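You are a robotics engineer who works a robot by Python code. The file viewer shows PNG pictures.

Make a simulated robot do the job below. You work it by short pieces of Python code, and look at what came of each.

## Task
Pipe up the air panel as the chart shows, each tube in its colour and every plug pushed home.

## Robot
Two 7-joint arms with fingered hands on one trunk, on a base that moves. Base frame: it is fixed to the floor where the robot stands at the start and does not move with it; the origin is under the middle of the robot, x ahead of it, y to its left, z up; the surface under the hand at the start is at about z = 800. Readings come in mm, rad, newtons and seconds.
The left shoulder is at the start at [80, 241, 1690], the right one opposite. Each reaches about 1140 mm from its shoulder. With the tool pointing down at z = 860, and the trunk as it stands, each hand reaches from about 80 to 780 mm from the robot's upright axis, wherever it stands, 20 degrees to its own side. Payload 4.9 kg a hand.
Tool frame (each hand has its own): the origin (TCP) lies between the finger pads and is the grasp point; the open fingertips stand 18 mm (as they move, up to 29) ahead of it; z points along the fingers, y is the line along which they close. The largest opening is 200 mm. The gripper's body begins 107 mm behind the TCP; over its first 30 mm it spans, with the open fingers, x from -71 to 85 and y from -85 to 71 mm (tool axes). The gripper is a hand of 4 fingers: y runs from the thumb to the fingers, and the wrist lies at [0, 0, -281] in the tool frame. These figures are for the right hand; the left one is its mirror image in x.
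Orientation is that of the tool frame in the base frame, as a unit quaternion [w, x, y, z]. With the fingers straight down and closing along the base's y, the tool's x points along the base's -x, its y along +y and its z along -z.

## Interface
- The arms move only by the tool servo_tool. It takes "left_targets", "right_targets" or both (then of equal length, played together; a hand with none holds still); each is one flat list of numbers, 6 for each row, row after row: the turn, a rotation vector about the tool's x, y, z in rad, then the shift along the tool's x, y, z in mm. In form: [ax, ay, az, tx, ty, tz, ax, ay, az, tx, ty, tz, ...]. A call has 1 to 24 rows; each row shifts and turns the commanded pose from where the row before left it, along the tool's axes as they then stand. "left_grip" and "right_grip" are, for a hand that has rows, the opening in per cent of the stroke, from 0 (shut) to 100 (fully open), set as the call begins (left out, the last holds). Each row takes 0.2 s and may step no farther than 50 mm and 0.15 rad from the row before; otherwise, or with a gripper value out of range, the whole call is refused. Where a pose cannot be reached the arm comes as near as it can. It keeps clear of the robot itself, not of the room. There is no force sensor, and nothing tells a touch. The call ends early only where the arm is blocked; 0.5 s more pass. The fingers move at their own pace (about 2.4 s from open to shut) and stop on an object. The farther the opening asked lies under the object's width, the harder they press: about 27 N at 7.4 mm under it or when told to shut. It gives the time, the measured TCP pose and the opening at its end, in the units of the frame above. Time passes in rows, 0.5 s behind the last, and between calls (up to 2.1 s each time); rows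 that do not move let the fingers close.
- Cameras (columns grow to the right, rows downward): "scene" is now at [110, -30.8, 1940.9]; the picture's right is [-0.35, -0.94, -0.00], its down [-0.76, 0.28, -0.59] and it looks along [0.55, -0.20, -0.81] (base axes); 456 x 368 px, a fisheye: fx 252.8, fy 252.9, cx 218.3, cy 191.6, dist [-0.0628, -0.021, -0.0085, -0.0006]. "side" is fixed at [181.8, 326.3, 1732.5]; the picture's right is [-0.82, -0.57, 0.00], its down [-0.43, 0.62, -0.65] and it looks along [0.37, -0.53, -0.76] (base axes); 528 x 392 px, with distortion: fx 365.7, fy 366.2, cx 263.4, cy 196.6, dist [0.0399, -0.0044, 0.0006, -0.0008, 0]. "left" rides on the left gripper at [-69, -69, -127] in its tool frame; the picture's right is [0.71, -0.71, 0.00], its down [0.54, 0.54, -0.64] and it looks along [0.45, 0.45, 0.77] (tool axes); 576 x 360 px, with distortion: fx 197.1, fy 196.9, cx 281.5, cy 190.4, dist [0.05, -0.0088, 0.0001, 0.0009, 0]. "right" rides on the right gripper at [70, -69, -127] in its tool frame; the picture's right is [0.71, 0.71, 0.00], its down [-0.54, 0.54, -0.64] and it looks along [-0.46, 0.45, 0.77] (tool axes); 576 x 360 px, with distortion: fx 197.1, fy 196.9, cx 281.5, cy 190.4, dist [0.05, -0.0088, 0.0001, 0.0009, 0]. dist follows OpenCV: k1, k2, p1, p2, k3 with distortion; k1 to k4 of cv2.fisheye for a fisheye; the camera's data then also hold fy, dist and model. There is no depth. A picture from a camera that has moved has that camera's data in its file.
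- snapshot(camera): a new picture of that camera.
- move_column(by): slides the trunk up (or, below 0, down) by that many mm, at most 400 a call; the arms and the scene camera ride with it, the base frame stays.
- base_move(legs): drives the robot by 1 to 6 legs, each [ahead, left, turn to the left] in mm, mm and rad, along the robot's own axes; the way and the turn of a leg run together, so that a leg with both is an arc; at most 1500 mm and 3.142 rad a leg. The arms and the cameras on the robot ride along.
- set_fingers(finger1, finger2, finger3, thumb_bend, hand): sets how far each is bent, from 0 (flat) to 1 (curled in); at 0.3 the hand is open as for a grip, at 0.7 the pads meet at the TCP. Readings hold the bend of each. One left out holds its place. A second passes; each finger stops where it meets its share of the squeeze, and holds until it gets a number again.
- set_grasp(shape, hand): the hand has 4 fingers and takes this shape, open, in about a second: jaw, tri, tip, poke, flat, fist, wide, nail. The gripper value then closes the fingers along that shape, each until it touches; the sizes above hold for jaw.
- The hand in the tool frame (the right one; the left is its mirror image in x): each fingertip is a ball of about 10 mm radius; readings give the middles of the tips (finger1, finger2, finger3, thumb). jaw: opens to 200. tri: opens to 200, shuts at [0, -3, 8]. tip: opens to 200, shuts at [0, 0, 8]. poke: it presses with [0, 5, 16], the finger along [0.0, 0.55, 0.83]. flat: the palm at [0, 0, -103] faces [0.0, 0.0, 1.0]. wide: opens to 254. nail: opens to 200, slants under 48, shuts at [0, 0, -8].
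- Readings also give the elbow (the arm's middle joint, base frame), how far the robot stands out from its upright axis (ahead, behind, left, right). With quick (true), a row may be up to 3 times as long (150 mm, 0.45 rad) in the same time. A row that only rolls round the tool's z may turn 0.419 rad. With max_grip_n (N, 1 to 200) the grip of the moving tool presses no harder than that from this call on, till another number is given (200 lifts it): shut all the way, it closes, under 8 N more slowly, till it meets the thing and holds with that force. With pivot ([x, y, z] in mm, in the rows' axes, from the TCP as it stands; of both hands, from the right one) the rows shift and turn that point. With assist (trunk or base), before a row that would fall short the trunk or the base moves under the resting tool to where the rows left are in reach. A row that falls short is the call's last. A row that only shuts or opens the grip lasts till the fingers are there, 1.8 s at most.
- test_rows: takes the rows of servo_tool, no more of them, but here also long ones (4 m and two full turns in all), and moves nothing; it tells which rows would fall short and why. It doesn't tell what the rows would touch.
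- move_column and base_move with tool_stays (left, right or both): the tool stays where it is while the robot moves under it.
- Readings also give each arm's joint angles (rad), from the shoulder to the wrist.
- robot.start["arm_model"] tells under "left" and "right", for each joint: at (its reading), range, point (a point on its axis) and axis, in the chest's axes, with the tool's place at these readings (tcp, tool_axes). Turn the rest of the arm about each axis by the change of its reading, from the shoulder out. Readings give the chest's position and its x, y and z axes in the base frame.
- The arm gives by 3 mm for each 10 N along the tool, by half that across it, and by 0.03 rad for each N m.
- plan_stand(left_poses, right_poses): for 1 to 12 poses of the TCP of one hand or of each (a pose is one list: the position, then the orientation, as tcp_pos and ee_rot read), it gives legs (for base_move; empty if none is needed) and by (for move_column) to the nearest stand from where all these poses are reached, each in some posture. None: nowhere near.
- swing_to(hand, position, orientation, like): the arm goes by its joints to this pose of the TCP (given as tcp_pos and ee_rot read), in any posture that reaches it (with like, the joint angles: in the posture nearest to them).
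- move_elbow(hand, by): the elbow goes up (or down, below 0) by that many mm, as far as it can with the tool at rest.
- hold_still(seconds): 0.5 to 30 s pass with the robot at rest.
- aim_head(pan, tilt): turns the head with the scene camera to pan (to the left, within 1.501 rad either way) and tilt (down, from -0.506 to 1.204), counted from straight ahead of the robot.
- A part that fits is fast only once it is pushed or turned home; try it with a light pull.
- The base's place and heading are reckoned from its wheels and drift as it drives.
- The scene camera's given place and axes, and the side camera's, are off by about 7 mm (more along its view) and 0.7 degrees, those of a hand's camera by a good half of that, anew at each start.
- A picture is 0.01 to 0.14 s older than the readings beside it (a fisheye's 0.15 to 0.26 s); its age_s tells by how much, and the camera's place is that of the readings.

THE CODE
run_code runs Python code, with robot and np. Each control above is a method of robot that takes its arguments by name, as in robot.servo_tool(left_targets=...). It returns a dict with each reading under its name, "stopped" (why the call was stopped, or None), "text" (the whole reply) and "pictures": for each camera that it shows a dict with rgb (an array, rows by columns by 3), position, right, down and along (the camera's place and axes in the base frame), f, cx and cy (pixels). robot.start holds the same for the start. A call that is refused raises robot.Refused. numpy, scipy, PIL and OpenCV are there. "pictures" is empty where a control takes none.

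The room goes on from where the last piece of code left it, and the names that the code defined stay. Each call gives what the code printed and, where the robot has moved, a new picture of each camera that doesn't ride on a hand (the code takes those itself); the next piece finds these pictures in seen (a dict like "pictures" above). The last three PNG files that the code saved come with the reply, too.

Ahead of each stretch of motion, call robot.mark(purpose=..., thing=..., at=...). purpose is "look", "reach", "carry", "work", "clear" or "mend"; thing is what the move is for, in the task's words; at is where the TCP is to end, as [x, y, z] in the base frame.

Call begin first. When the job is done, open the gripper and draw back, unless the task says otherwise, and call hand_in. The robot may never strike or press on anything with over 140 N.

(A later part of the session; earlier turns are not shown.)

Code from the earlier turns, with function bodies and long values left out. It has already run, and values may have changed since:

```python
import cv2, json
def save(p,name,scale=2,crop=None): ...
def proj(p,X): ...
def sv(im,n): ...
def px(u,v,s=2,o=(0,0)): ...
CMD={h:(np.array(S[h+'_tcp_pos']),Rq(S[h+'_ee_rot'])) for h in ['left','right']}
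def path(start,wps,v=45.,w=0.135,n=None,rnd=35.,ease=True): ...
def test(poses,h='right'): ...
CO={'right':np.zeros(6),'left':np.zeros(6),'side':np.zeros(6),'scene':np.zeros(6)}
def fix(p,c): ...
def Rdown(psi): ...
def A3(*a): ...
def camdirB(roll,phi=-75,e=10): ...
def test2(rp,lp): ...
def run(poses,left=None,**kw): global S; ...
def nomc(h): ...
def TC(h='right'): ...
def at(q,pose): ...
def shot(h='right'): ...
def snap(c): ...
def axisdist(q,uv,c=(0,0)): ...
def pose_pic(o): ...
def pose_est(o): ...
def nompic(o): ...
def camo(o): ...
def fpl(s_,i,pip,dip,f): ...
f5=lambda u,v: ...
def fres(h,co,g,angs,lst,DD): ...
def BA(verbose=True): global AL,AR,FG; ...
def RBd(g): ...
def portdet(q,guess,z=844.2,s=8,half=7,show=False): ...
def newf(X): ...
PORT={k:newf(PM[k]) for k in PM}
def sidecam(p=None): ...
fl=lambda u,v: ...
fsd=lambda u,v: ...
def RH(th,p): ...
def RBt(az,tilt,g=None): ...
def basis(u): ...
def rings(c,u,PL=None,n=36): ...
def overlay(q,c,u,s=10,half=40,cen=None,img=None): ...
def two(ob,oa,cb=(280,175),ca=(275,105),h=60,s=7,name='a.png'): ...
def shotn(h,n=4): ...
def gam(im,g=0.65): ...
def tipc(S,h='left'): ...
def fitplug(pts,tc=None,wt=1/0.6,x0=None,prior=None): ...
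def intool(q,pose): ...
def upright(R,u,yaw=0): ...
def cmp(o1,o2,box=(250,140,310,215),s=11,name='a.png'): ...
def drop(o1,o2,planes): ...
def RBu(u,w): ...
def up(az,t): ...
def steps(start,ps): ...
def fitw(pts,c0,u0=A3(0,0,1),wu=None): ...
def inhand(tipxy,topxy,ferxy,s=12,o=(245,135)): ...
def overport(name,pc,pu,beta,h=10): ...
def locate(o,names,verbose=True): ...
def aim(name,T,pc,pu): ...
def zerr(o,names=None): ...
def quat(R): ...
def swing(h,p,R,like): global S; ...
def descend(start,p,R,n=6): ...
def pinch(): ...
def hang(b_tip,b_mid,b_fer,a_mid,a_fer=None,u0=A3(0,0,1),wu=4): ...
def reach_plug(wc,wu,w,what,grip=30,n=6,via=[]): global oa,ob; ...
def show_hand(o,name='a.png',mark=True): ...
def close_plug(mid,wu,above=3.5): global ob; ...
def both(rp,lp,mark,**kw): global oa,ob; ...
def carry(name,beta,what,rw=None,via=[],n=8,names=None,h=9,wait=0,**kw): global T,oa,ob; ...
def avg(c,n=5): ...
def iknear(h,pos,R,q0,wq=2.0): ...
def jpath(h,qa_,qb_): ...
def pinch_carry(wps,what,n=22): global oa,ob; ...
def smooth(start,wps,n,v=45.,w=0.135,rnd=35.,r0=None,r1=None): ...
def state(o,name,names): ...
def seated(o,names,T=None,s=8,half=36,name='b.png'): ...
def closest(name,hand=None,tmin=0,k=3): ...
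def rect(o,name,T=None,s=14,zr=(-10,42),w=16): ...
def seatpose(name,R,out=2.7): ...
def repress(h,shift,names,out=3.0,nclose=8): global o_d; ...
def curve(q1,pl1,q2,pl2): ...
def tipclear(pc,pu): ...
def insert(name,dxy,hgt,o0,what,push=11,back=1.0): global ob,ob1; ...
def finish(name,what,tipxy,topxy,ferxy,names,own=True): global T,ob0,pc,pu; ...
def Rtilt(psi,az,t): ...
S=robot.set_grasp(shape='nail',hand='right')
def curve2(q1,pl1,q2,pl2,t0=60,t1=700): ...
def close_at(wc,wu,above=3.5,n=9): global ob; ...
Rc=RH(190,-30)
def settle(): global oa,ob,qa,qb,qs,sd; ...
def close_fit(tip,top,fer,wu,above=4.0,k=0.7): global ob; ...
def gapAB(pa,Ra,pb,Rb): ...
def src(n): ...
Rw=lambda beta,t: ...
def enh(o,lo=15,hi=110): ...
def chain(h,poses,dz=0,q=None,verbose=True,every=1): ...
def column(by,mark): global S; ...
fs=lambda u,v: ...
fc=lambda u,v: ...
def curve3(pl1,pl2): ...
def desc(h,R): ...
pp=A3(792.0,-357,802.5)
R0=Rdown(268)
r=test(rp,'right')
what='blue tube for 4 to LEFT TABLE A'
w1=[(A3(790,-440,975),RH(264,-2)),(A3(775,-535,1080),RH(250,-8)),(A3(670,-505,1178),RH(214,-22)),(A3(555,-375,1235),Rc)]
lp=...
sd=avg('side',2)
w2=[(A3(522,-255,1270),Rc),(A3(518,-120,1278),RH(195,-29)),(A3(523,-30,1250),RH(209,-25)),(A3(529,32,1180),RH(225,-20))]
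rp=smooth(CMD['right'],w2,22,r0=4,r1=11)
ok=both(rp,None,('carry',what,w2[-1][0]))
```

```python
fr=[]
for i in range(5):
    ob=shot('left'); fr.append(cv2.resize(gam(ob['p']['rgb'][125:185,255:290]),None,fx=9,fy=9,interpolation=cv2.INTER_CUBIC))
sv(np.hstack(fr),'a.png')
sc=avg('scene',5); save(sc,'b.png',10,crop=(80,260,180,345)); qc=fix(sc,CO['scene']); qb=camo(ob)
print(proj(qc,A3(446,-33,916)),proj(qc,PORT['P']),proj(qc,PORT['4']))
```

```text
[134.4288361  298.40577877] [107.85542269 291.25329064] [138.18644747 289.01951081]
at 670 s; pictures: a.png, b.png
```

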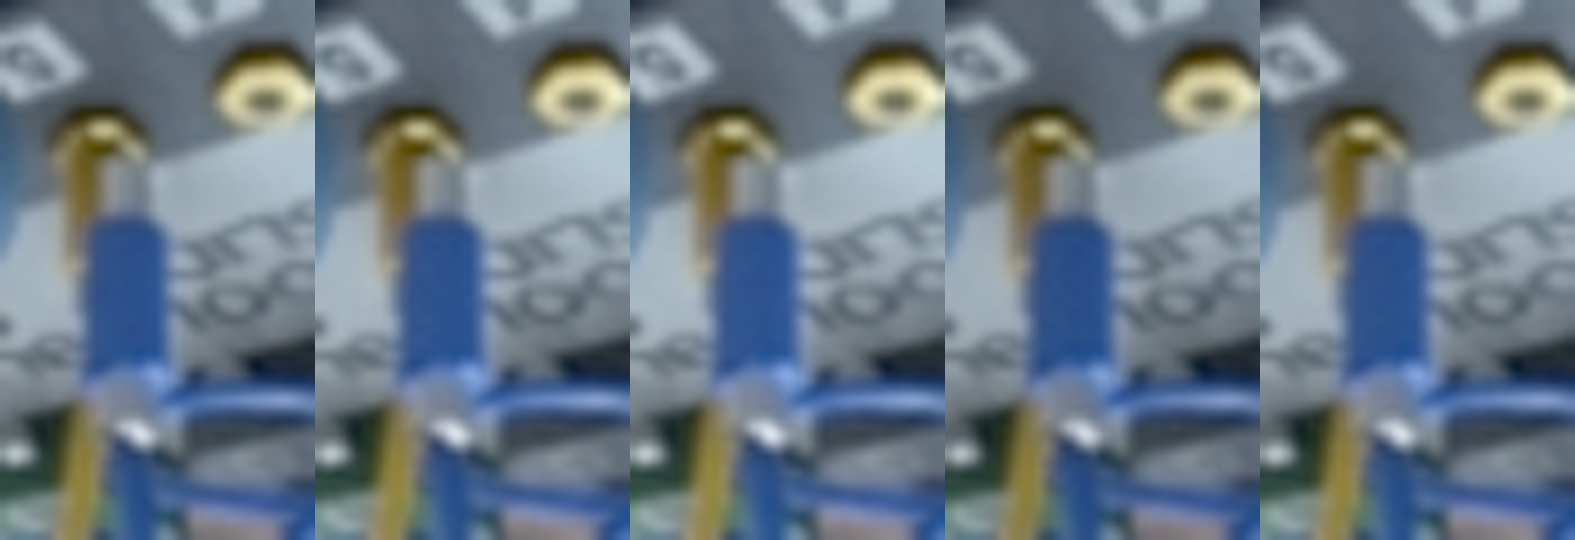

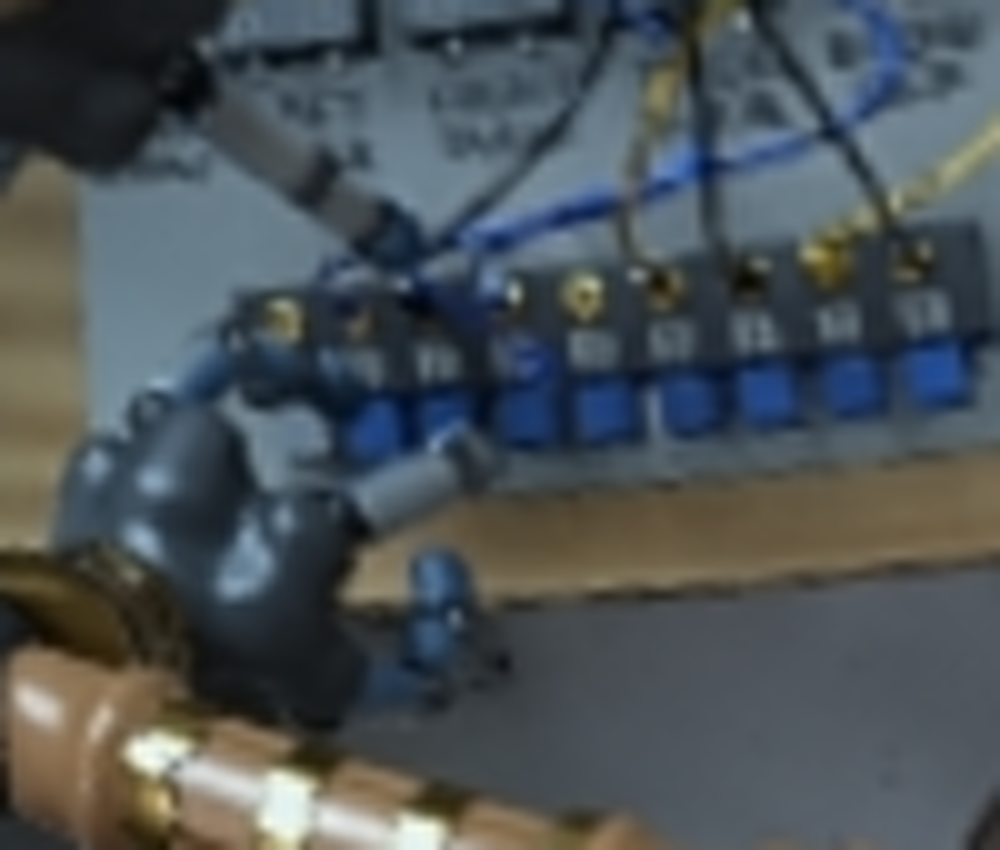

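```python
f9=lambda u,v:px(u,v,9,(255,125)); f10=lambda u,v:px(u,v,10,(80,260))
offc=np.mean([proj(qc,PORT['P'])-f10(283,318),proj(qc,PORT['4'])-f10(583,295)],0); print(offc)
wc,wu=fitw([(qb,-22.9,f9(124,168),.5),(qb,13,f9(128,385),.6),(qb,22,f9(130,440),.5),(qc,0,f10(533,365)+offc,.6)],A3(450,-30,916),wu=20)
print(wc-CMD['right'][0])
w=up(162,28); Rg=RBu(wu,w); gapAB(*CMD['right'],wc+4*wu-8*Rg[:,2],Rg)
```

```text
[ 0.17093508 -0.06359928]
c [455.5 -30.3 916.7] u [0.049 0.002 0.999] tilt 2.8 az 2.0 res [ 0.3  0.5  0.1 -0.3 -0.2 -0.1  0.4  0.7  1.   0. ]
[ -73.52935176  -62.30427804 -263.26453014]
f1 s181 50; f1m s233 79; f3 s206 246; f3m s252 221; tcp s204 138; k2 s268 113; kt s226 175
at 670 s; pictures: none, as the robot has not moved
```

```python
ok=reach_plug(wc,wu,w,'near plug of the blue tube',grip=28,n=7)
```

```text
in-hand tilt 30.7
(np.float64(22.7), np.float64(0.083))
every row is in reach
left fingertips at the last pose, as now bent (base frame): [[429.0, -50.0, 909.0], [474.0, -63.0, 934.0], [489.0, -11.0, 933.0], [444.0, 1.0, 908.0]]
t 672.7 left [455.6 -30.1 926.6] err [ 3.5 -1.  -1.2] [ 0.3 -0.4 -0. ] q [1.47, -0.81, -0.46, 2.06, 0.17, -1.25, -2.27] w 56.7 chest 1648.3
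at 673 s; pictures: scene, side, a.png
```

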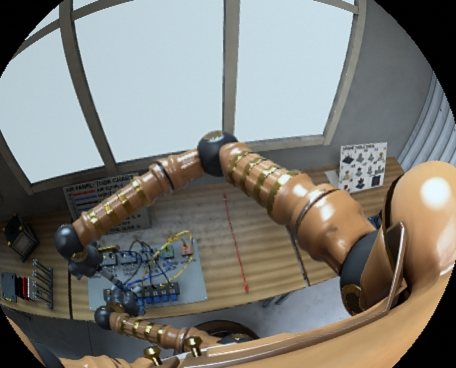

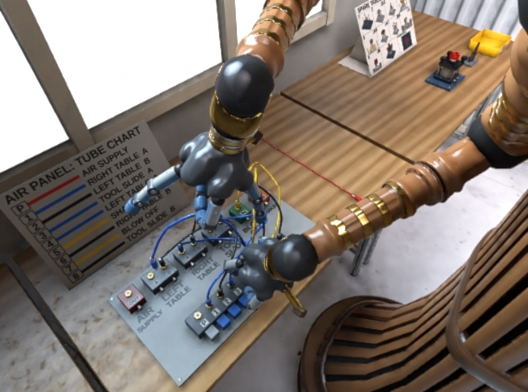

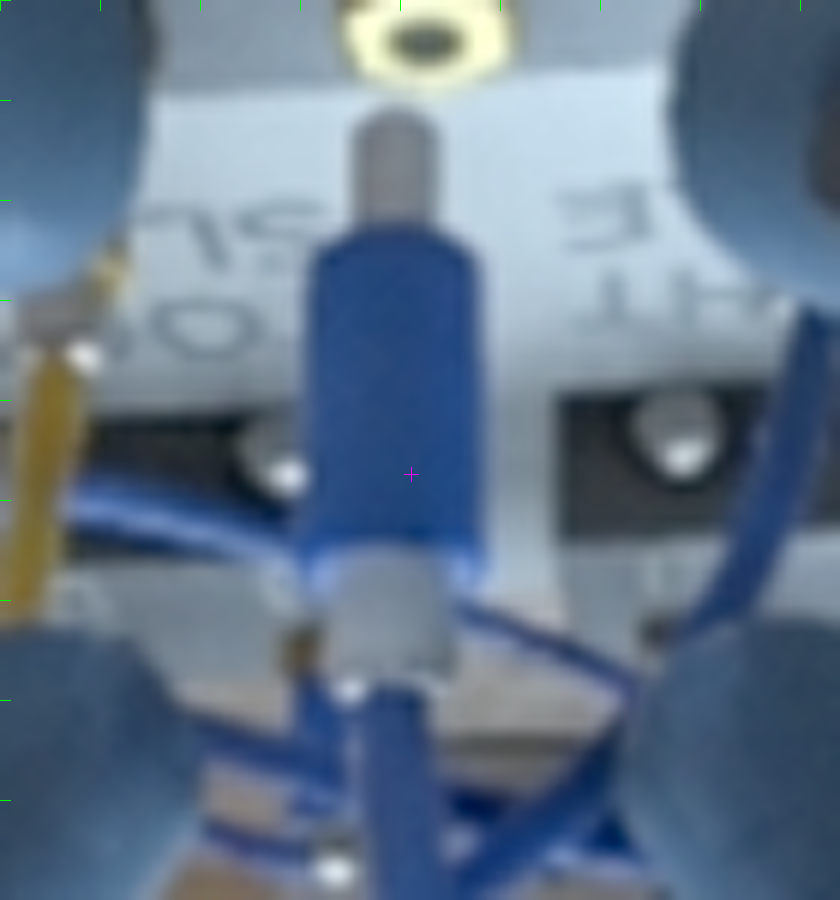

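```python
close_fit((396,133),(393,578),(392,694),wu,4.0,0.4)
```

```text
size [-3.6 -1.9 10.8] plane [-2.8 -1.1 12.6] shift [-1.7  0.   0.4]
t 675.7 left [454.1 -30.3 926.7] err [ 3.1 -0.2 -0.2] [ 0.3 -0.4 -0. ] q [1.48, -0.82, -0.46, 2.06, 0.17, -1.25, -2.28] w 9.8 chest 1649.8
[[-14.4, -0.1, 6.2], [0.1, 15.7, 6.3], [12.0, -0.4, 7.1], [0.0, -9.4, 6.9]]
at 677 s; pictures: scene, side, a.png
```

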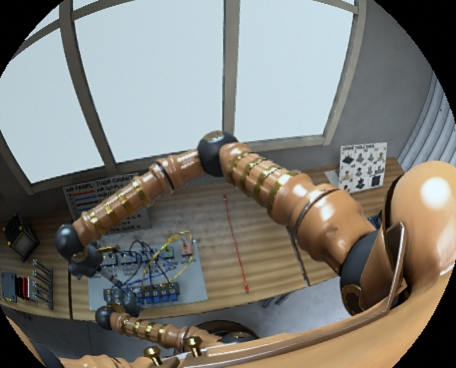

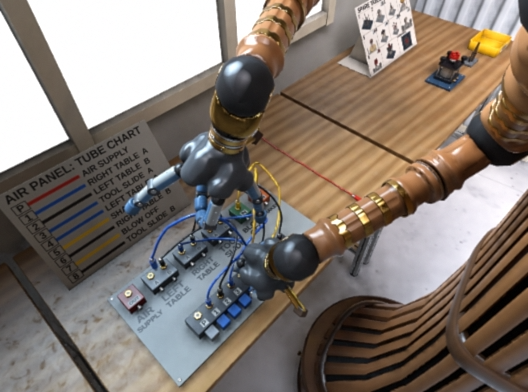

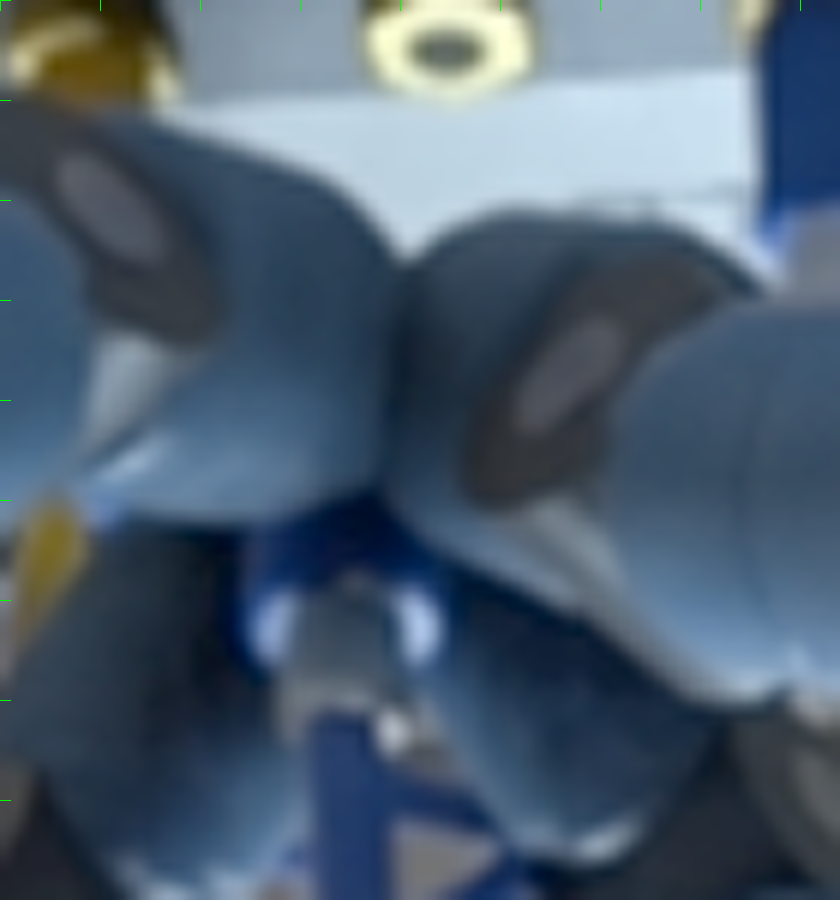

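```python
robot.mark(purpose='mend',thing='grip on the near plug of the blue tube',at=CMD['left'][0].round().tolist())
run(None,[CMD['left']]*2,left_grip=16)
for i in range(3): ob=shot('left')
ob=shotn('left',2); show_hand(ob); print(S['left_fingertips'])
```

```text
t 679.1 left [454.1 -30.3 926.7] err [ 3.1 -0.2 -0.2] [ 0.3 -0.4 -0. ] q [1.48, -0.82, -0.46, 2.06, 0.17, -1.25, -2.28] w 32.3 chest 1649.8
[[-26.5, 0.2, 7.1], [0.8, 26.5, 8.9], [26.1, 0.4, 8.3], [0.1, -25.6, 8.0]]
at 681 s; pictures: scene, side, a.png
```

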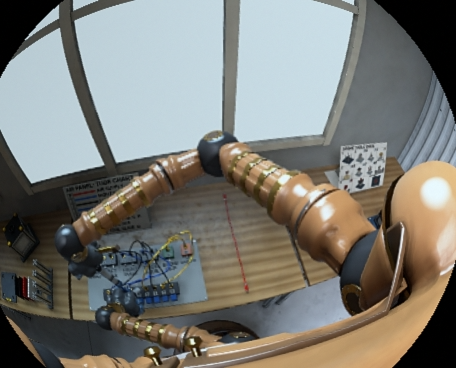

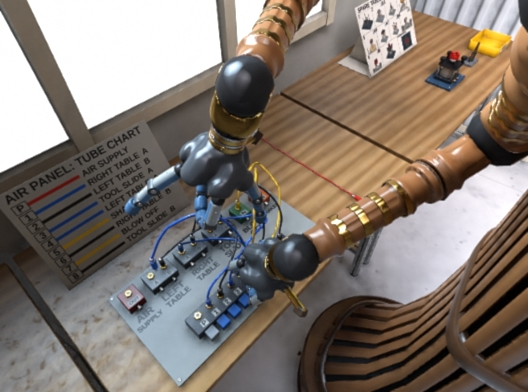

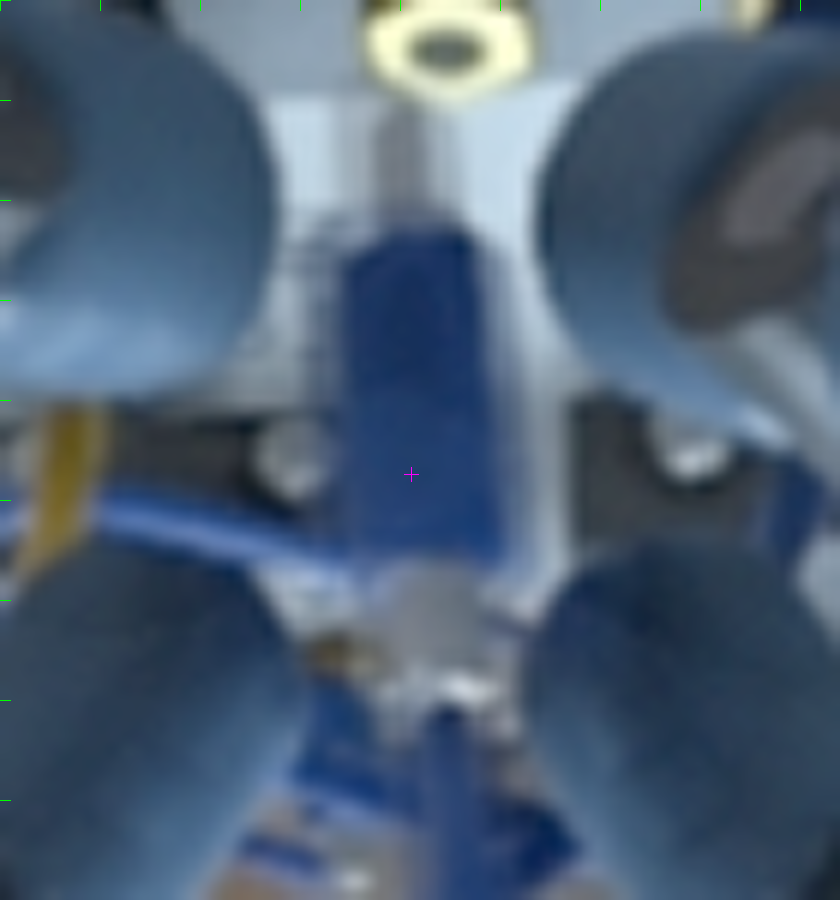

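```python
for i in range(3): ob=shot('left')
ob=shotn('left',3); show_hand(ob)
```

```text
at 685 s; pictures: a.png
```

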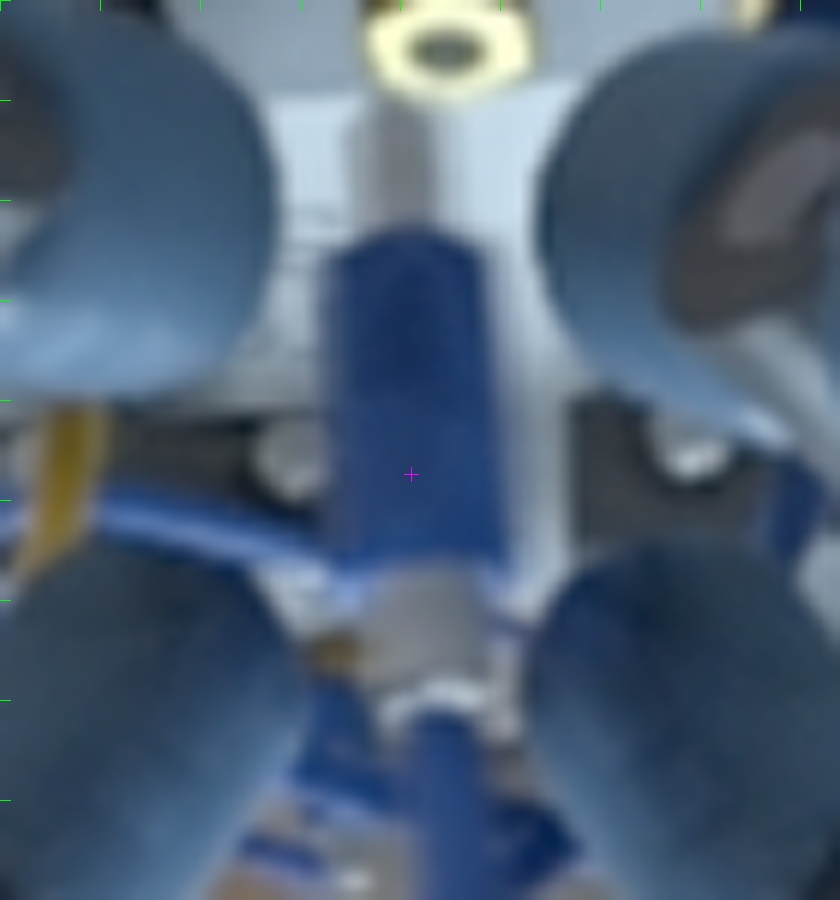

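```python
t0,R0=CMD['left']; d=A3(0.9,0.7,0.8)
robot.mark(purpose='reach',thing='near plug of the blue tube',at=(t0+R0@d).round().tolist())
run(None,[(t0+R0@d,R0)]*7,left_grip=0,max_grip_n=200); print(S['left_fingertips'])
ob=shotn('left',4); show_hand(ob,mark=False)
```

```text
t 686.8 left [454.8 -30.4 927. ] err [ 2.5 -0.1  0.3] [ 0.3 -0.4 -0. ] q [1.48, -0.82, -0.46, 2.06, 0.17, -1.25, -2.28] w 11.4 chest 1649.8
[[-14.7, 0.2, 7.7], [-1.6, 13.0, 7.1], [12.1, -0.1, 7.6], [-0.4, -13.1, 7.0]]
at 688 s; pictures: scene, side, a.png
```

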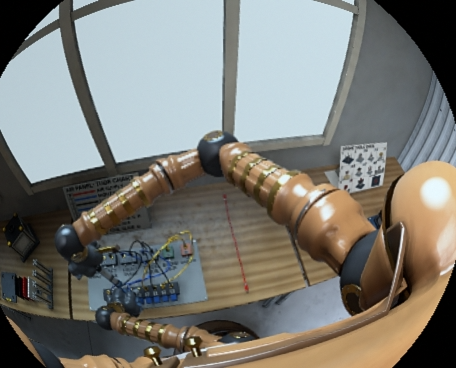

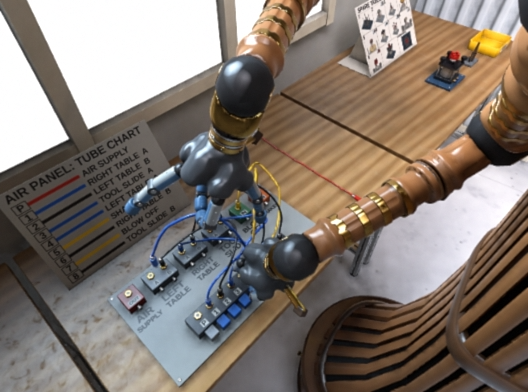

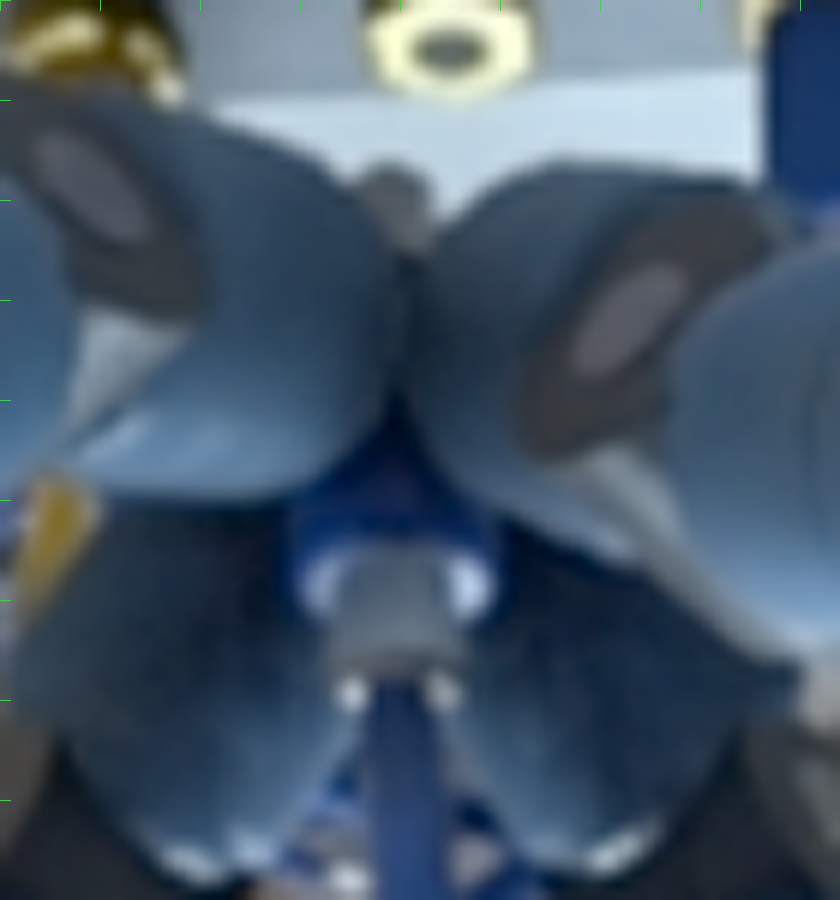

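```python
pc,pu=inhand((389,206),(395,588),(398,695)); tipclear(pc,pu)
ti,Ri=overport('4',pc,pu,171,9); ti=ti-A3(1.5,-.5,0)
lp=path(CMD['left'],[(ti+A3(-32,5,8),Ri),(ti+A3(2,0,2),Ri),(ti,Ri)],n=11,rnd=10)
pa,Ra=A3(585,-20,1110),RH(228,-18)
rp=smooth(CMD['right'],[(pa,Ra)],11)
for i in (2,4,6,8,10):
    fer=lp[i][0]+lp[i][1]@(pc+22*pu); print(lp[i][0].round(0),'chord',np.linalg.norm(rp[i][0]-fer).round(0),end=' '); gapAB(*rp[i],*lp[i])
ok=both(rp,lp,('carry','blue tube plug to port 4',ti))
if ok:
    print(S['left_fingertips']); ob=shotn('left',6); show_hand(ob,'c.png',mark=False); T=locate(ob,['4','P'])
```

```text
c [-2.1 -0.4  9.9] u [ 0.235  0.197 -0.952] tilt 17.9 tip [-7.8 -5.1 32.7] res [ 0.   0.2  0.1  0.   0.2 -0.3 -0.3  0.3] sd [0.31 0.33 0.62 0.01 0.01]
tips above body end [12.2 18.4 18.6 13.6] radius [12.8 12.6 13.3 13.1] gap to nut [2.6 8.7 9.1 4.2]
[459. -33. 916.] chord 262.0 f1 s192 44; f1m s245 63; f3 s219 237; f3m s266 209; tcp s216 127; k2 s278 101; kt s243 161
[465. -34. 907.] chord 252.0 f1 s182 41; f1m s236 62; f3 s210 232; f3m s258 203; tcp s206 123; k2 s267 95; kt s237 157
[473. -36. 899.] chord 239.0 f1 s169 39; f1m s224 64; f3 s197 225; f3m s246 196; tcp s194 119; k2 s252 88; kt s228 154
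[491. -39. 894.] chord 227.0 f1 s163 34; f1m s218 61; f3 s191 214; f3m s240 184; tcp s187 108; k2 s246 77; kt s222 147
[503. -41. 889.] chord 225.0 f1 s168 31; f1m s223 53; f3 s195 205; f3m s244 175; tcp s192 100; k2 s251 67; kt s226 137
R (np.float64(18.7), np.float64(0.011))
L (np.float64(10.4), np.float64(0.034))
t 692.5 right [ 583.4  -19.  1110.3] err [-1.6  1.   0.3] [-0.1 -0.2  0. ] q [0.06, 1.16, -1.8, 1.69, 0.87, -1.22, -0.62] w 0.2 chest 1648.4
t 692.5 left [504.5 -40.1 889.4] err [1.5 1.1 0.2] [ 0.2 -0.   0.2] q [1.53, -0.77, -0.7, 1.9, -0.21, -1.1, -1.89] w 11.6 chest 1648.4
[[-14.6, -0.1, 7.3], [-1.6, 13.0, 7.1], [12.9, -1.0, 6.9], [-0.6, -14.5, 6.4]]
4 [ 0.8 -0.4] 126; P [0.6 0.9] 89; 
corr [ 0.21  0.06 -0.8  -0.07 -0.01 -0.25] true-cmd [ 1.42  0.62 -0.96] res [ 0.4 -0.3 -0.3  0.1]
at 697 s; pictures: scene, side, a.png, b.png, c.png
```

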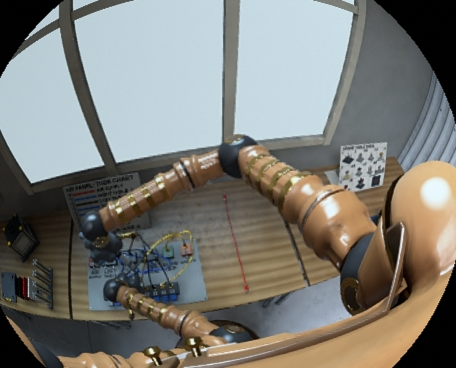

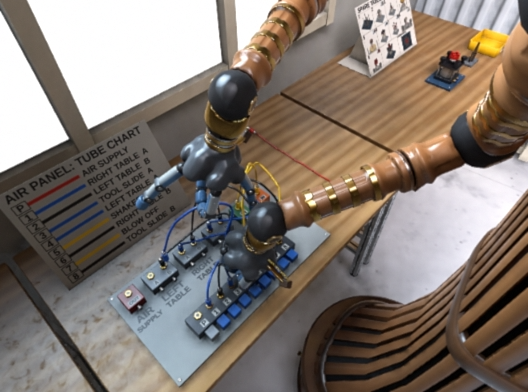

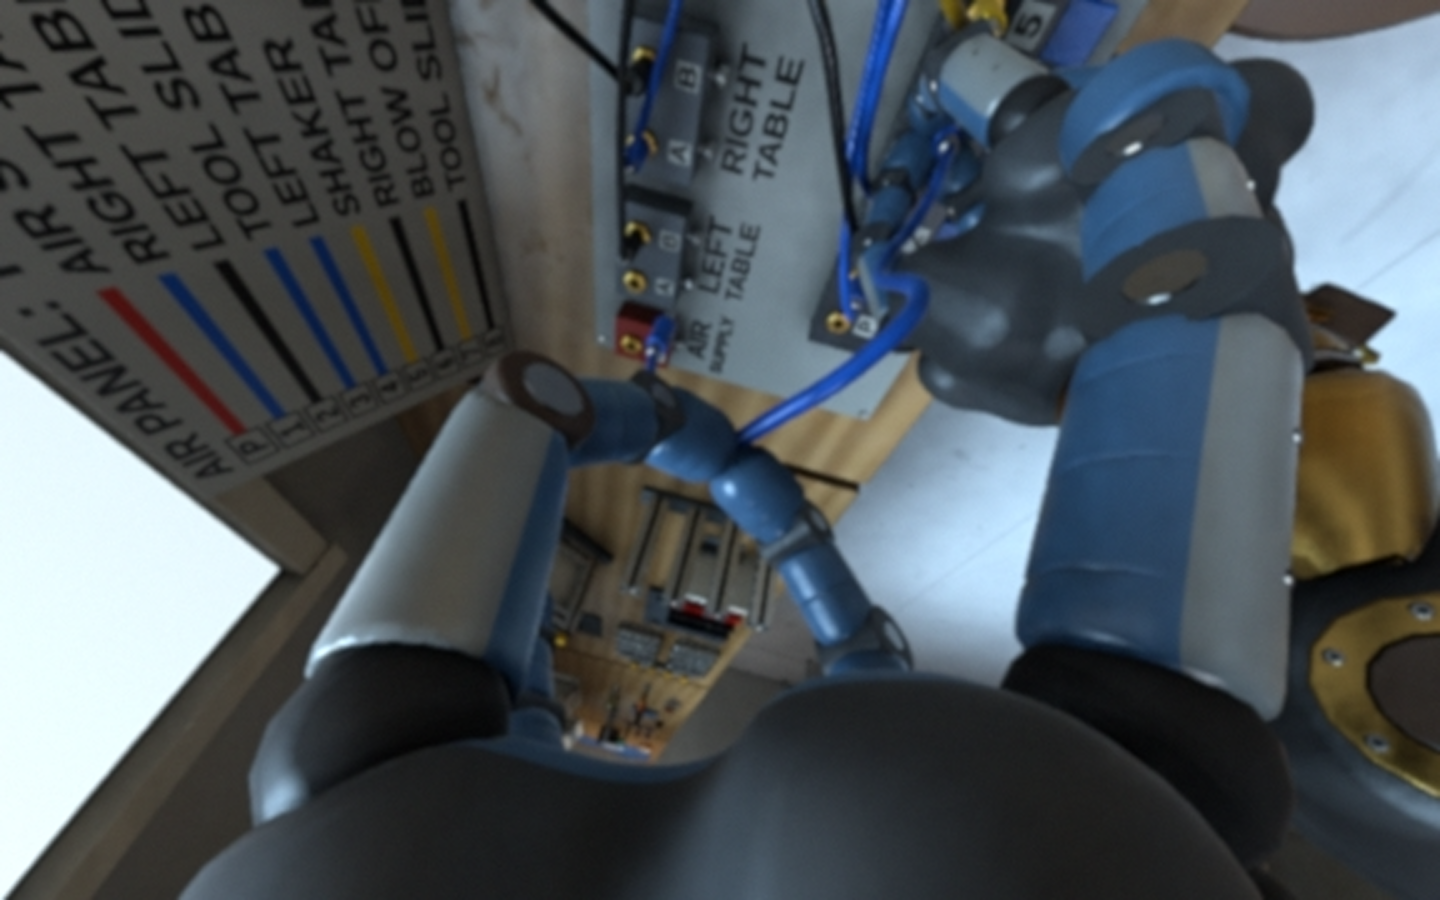

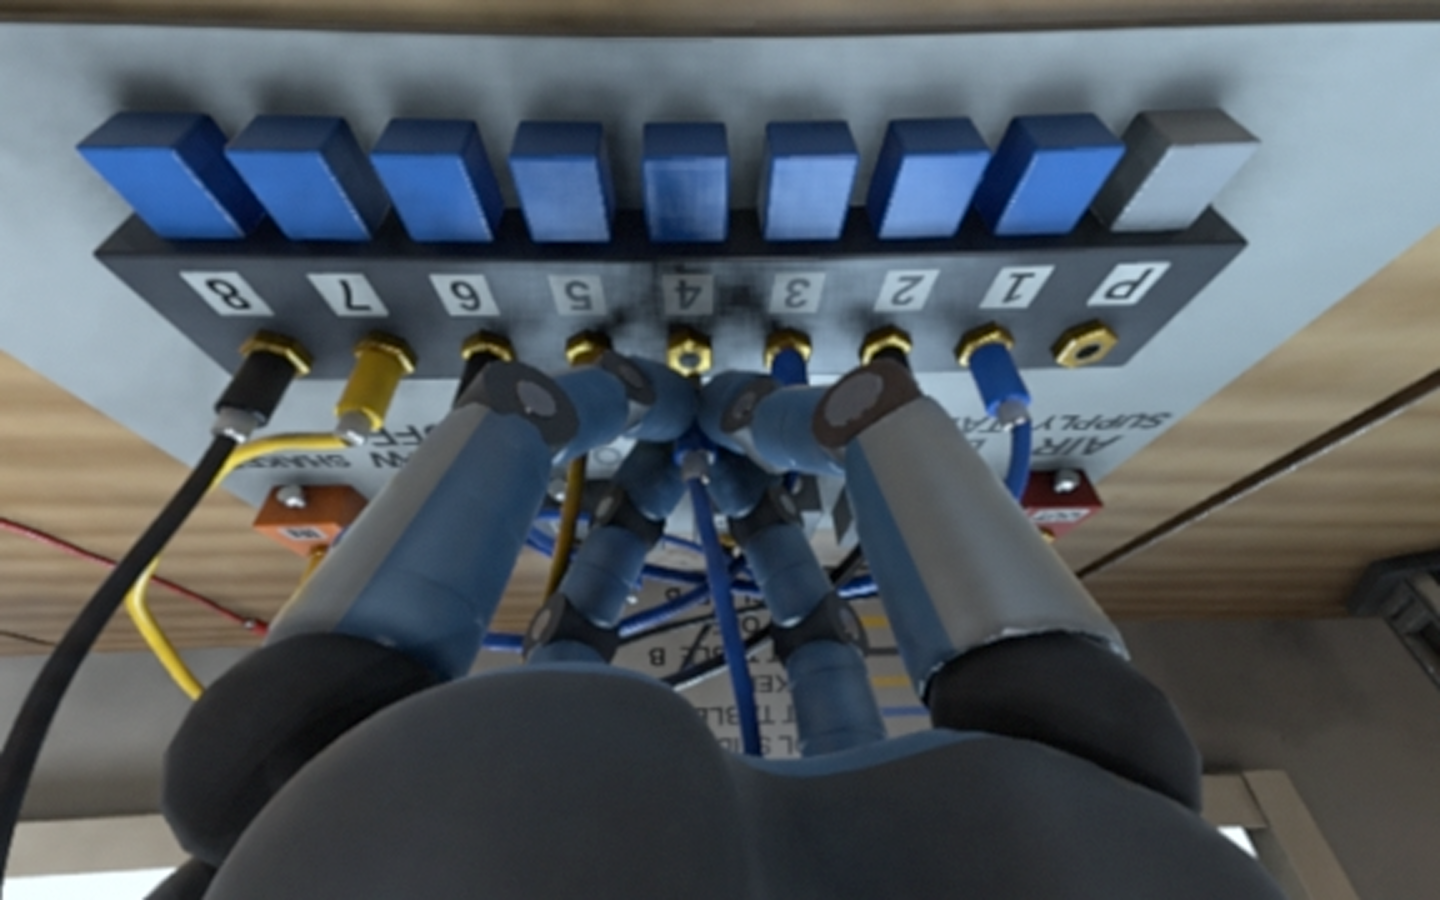

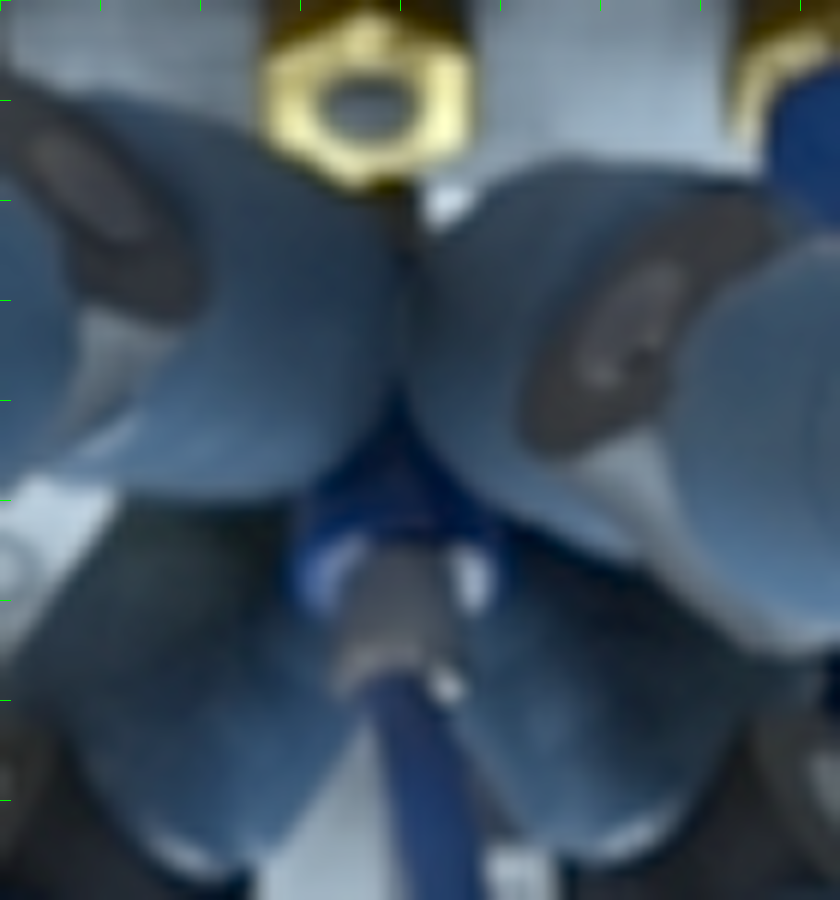

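```python
finish('4','blue tube plug into port 4',(380,218),(396,582),(399,688),['P'],own=True)
save(dict(rgb=gam(ob['p']['rgb'],.8)),'b.png',2.5); oa=shot('right'); save(oa['p'],'c.png',2.5)
```

```text
corr [ 0.21  0.06 -0.8  -0.07 -0.01 -0.25] true-cmd [ 1.42  0.62 -0.96] res [-0.3  0.1  0.4 -0.3]
c [-2.3 -0.3  9.7] u [ 0.214  0.148 -0.966] tilt 15.1 tip [-7.4 -3.8 32.8] res [ 0.5 -0.   0.4 -0.   0.2 -0.  -1.4  1.5] sd [0.32 0.34 0.65 0.01 0.01]
tip off [ 0.9  0.5 11.3] axis [-0.049  0.022  0.999] body end above port 21.200000000000003
t 698.4 left [507.  -42.4 880.2] err [ 4.6 -0.6  6.2] [ 0.5 -0.6  0.3] q [1.52, -0.76, -0.69, 1.87, -0.2, -1.08, -1.88] w 12.1 chest 1649.1
entry lag [ 2.8 -0.6  5.9]
NOT ENTERED

corr [-0.03 -0.35 -0.36 -0.15  0.02 -0.01] true-cmd [ 1.17  0.22 -0.52] res [-0.1 -0.1]
body end above port [-0.5  0.6 21.7] cam lag [-0.2 -0.4  0.4]
at 700 s; pictures: scene, side, a.png, b.png, c.png
```

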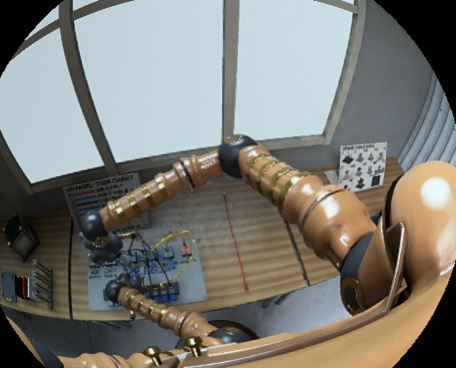

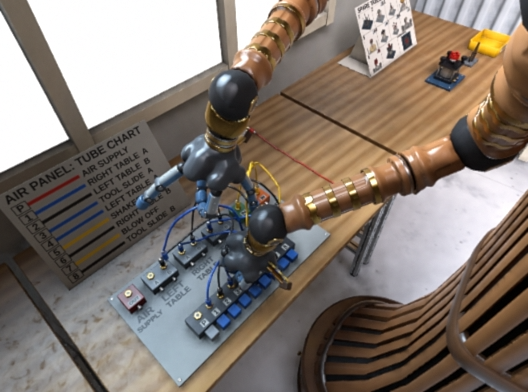

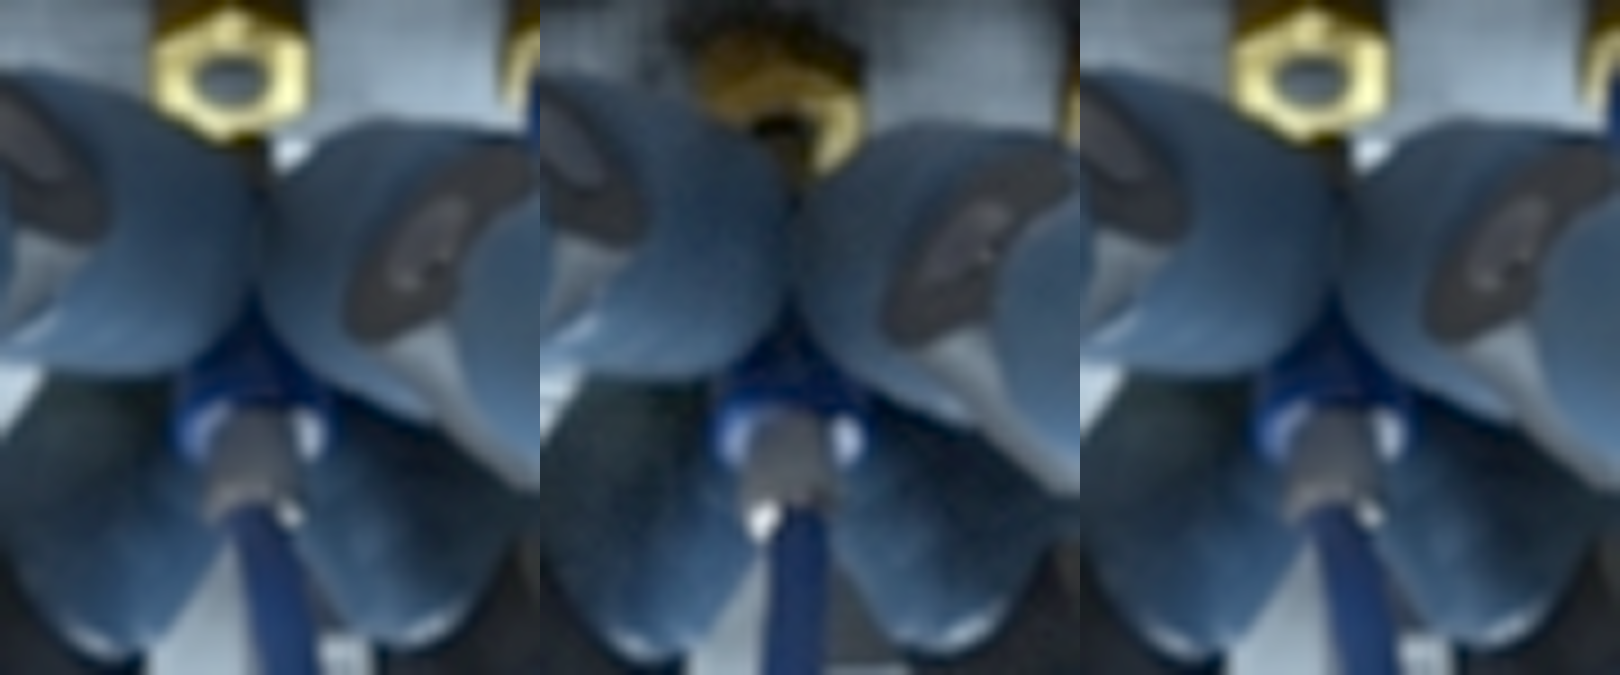

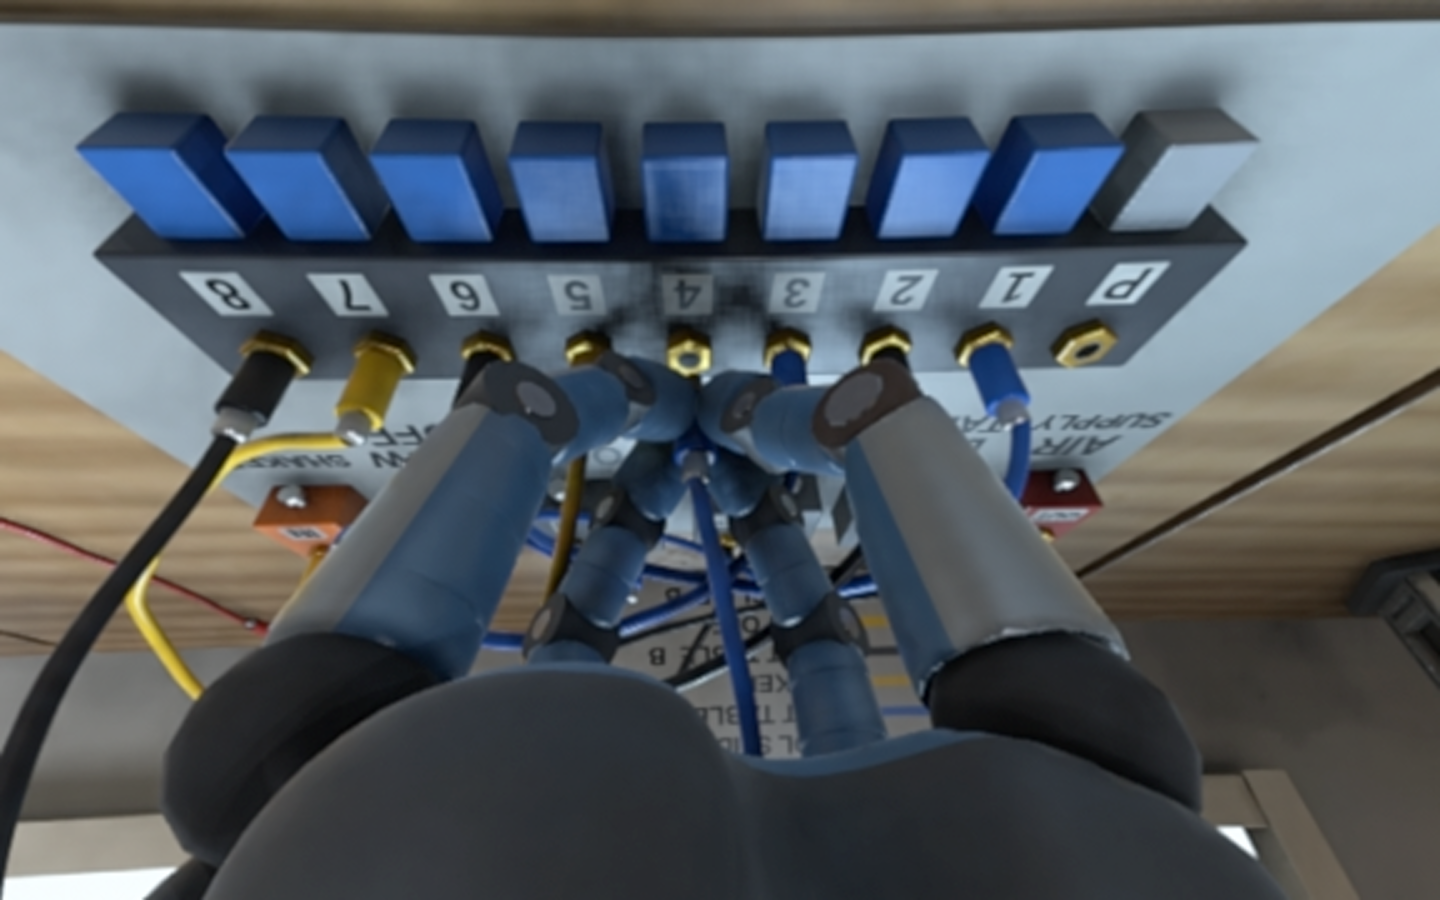

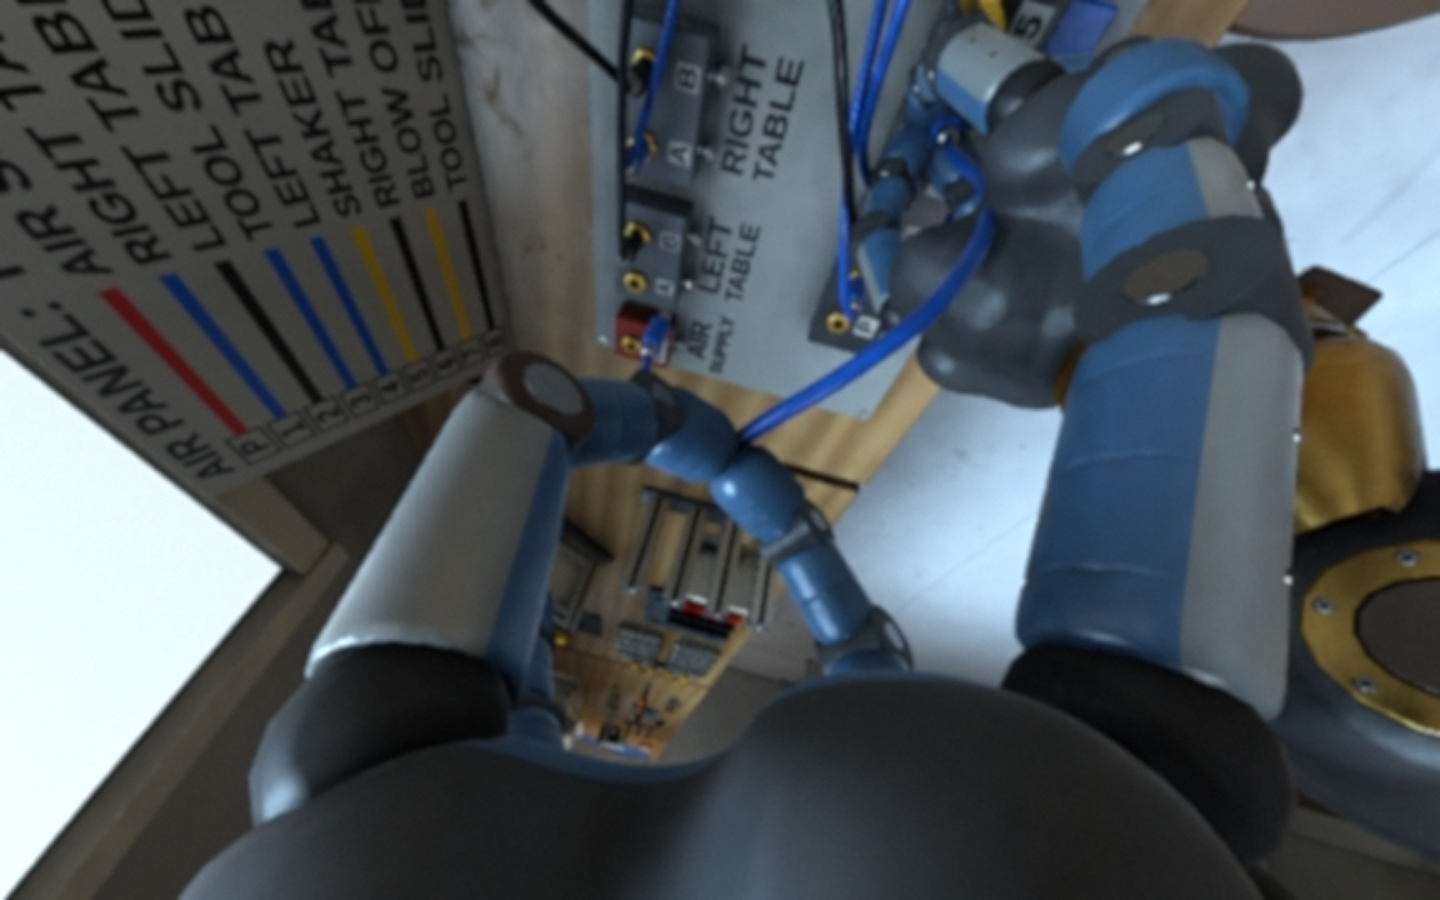

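```python
ob=shotn('left',10); show_hand(ob,'a.png',mark=False)
def enh(o,lo=15,hi=110):
    im=cv2.resize(o['p']['rgb'][135:170,262:297].astype(np.float32),None,fx=24,fy=24,interpolation=cv2.INTER_CUBIC)
    im=np.clip((im-lo)/(hi-lo),0,1)*255; im=im.astype(np.uint8).copy()
    for k in range(0,420,50): cv2.line(im,(0,2*k),(15,2*k),(0,255,0)); cv2.putText(im,str(k),(18,2*k+5),0,.5,(0,255,0))
    for k in range(250,620,50): x=2*(k-204); cv2.line(im,(x,0),(x,15),(0,255,0)); cv2.putText(im,str(k),(x-12,30),0,.5,(0,255,0))
    return im
sv(enh(ob,0,110),'b.png')
T=locate(ob,['P']); print(S['left_fingertips'])
q=at(TC('left'),T); print('hole px',((proj(q,PORT['4'])-[245,135]+.5)*12).round())
aim('4',T,pc,pu)
```

```text
P [2.8 1.8] 89; 
corr [-0.75 -0.2  -1.11 -0.37  0.11  0.23] true-cmd [3.89 0.03 4.9 ] res [-0.1 -0.5]
[[-14.6, -0.1, 7.3], [-0.6, 13.8, 7.1], [12.9, -1.0, 6.9], [-0.7, -13.5, 7.6]]
hole px [383. 171.]
tip off [ 3.1 -0.7  1.9] axis [-0.058  0.02   0.998] body end above port 11.899999999999999
at 700 s; pictures: a.png, b.png
```

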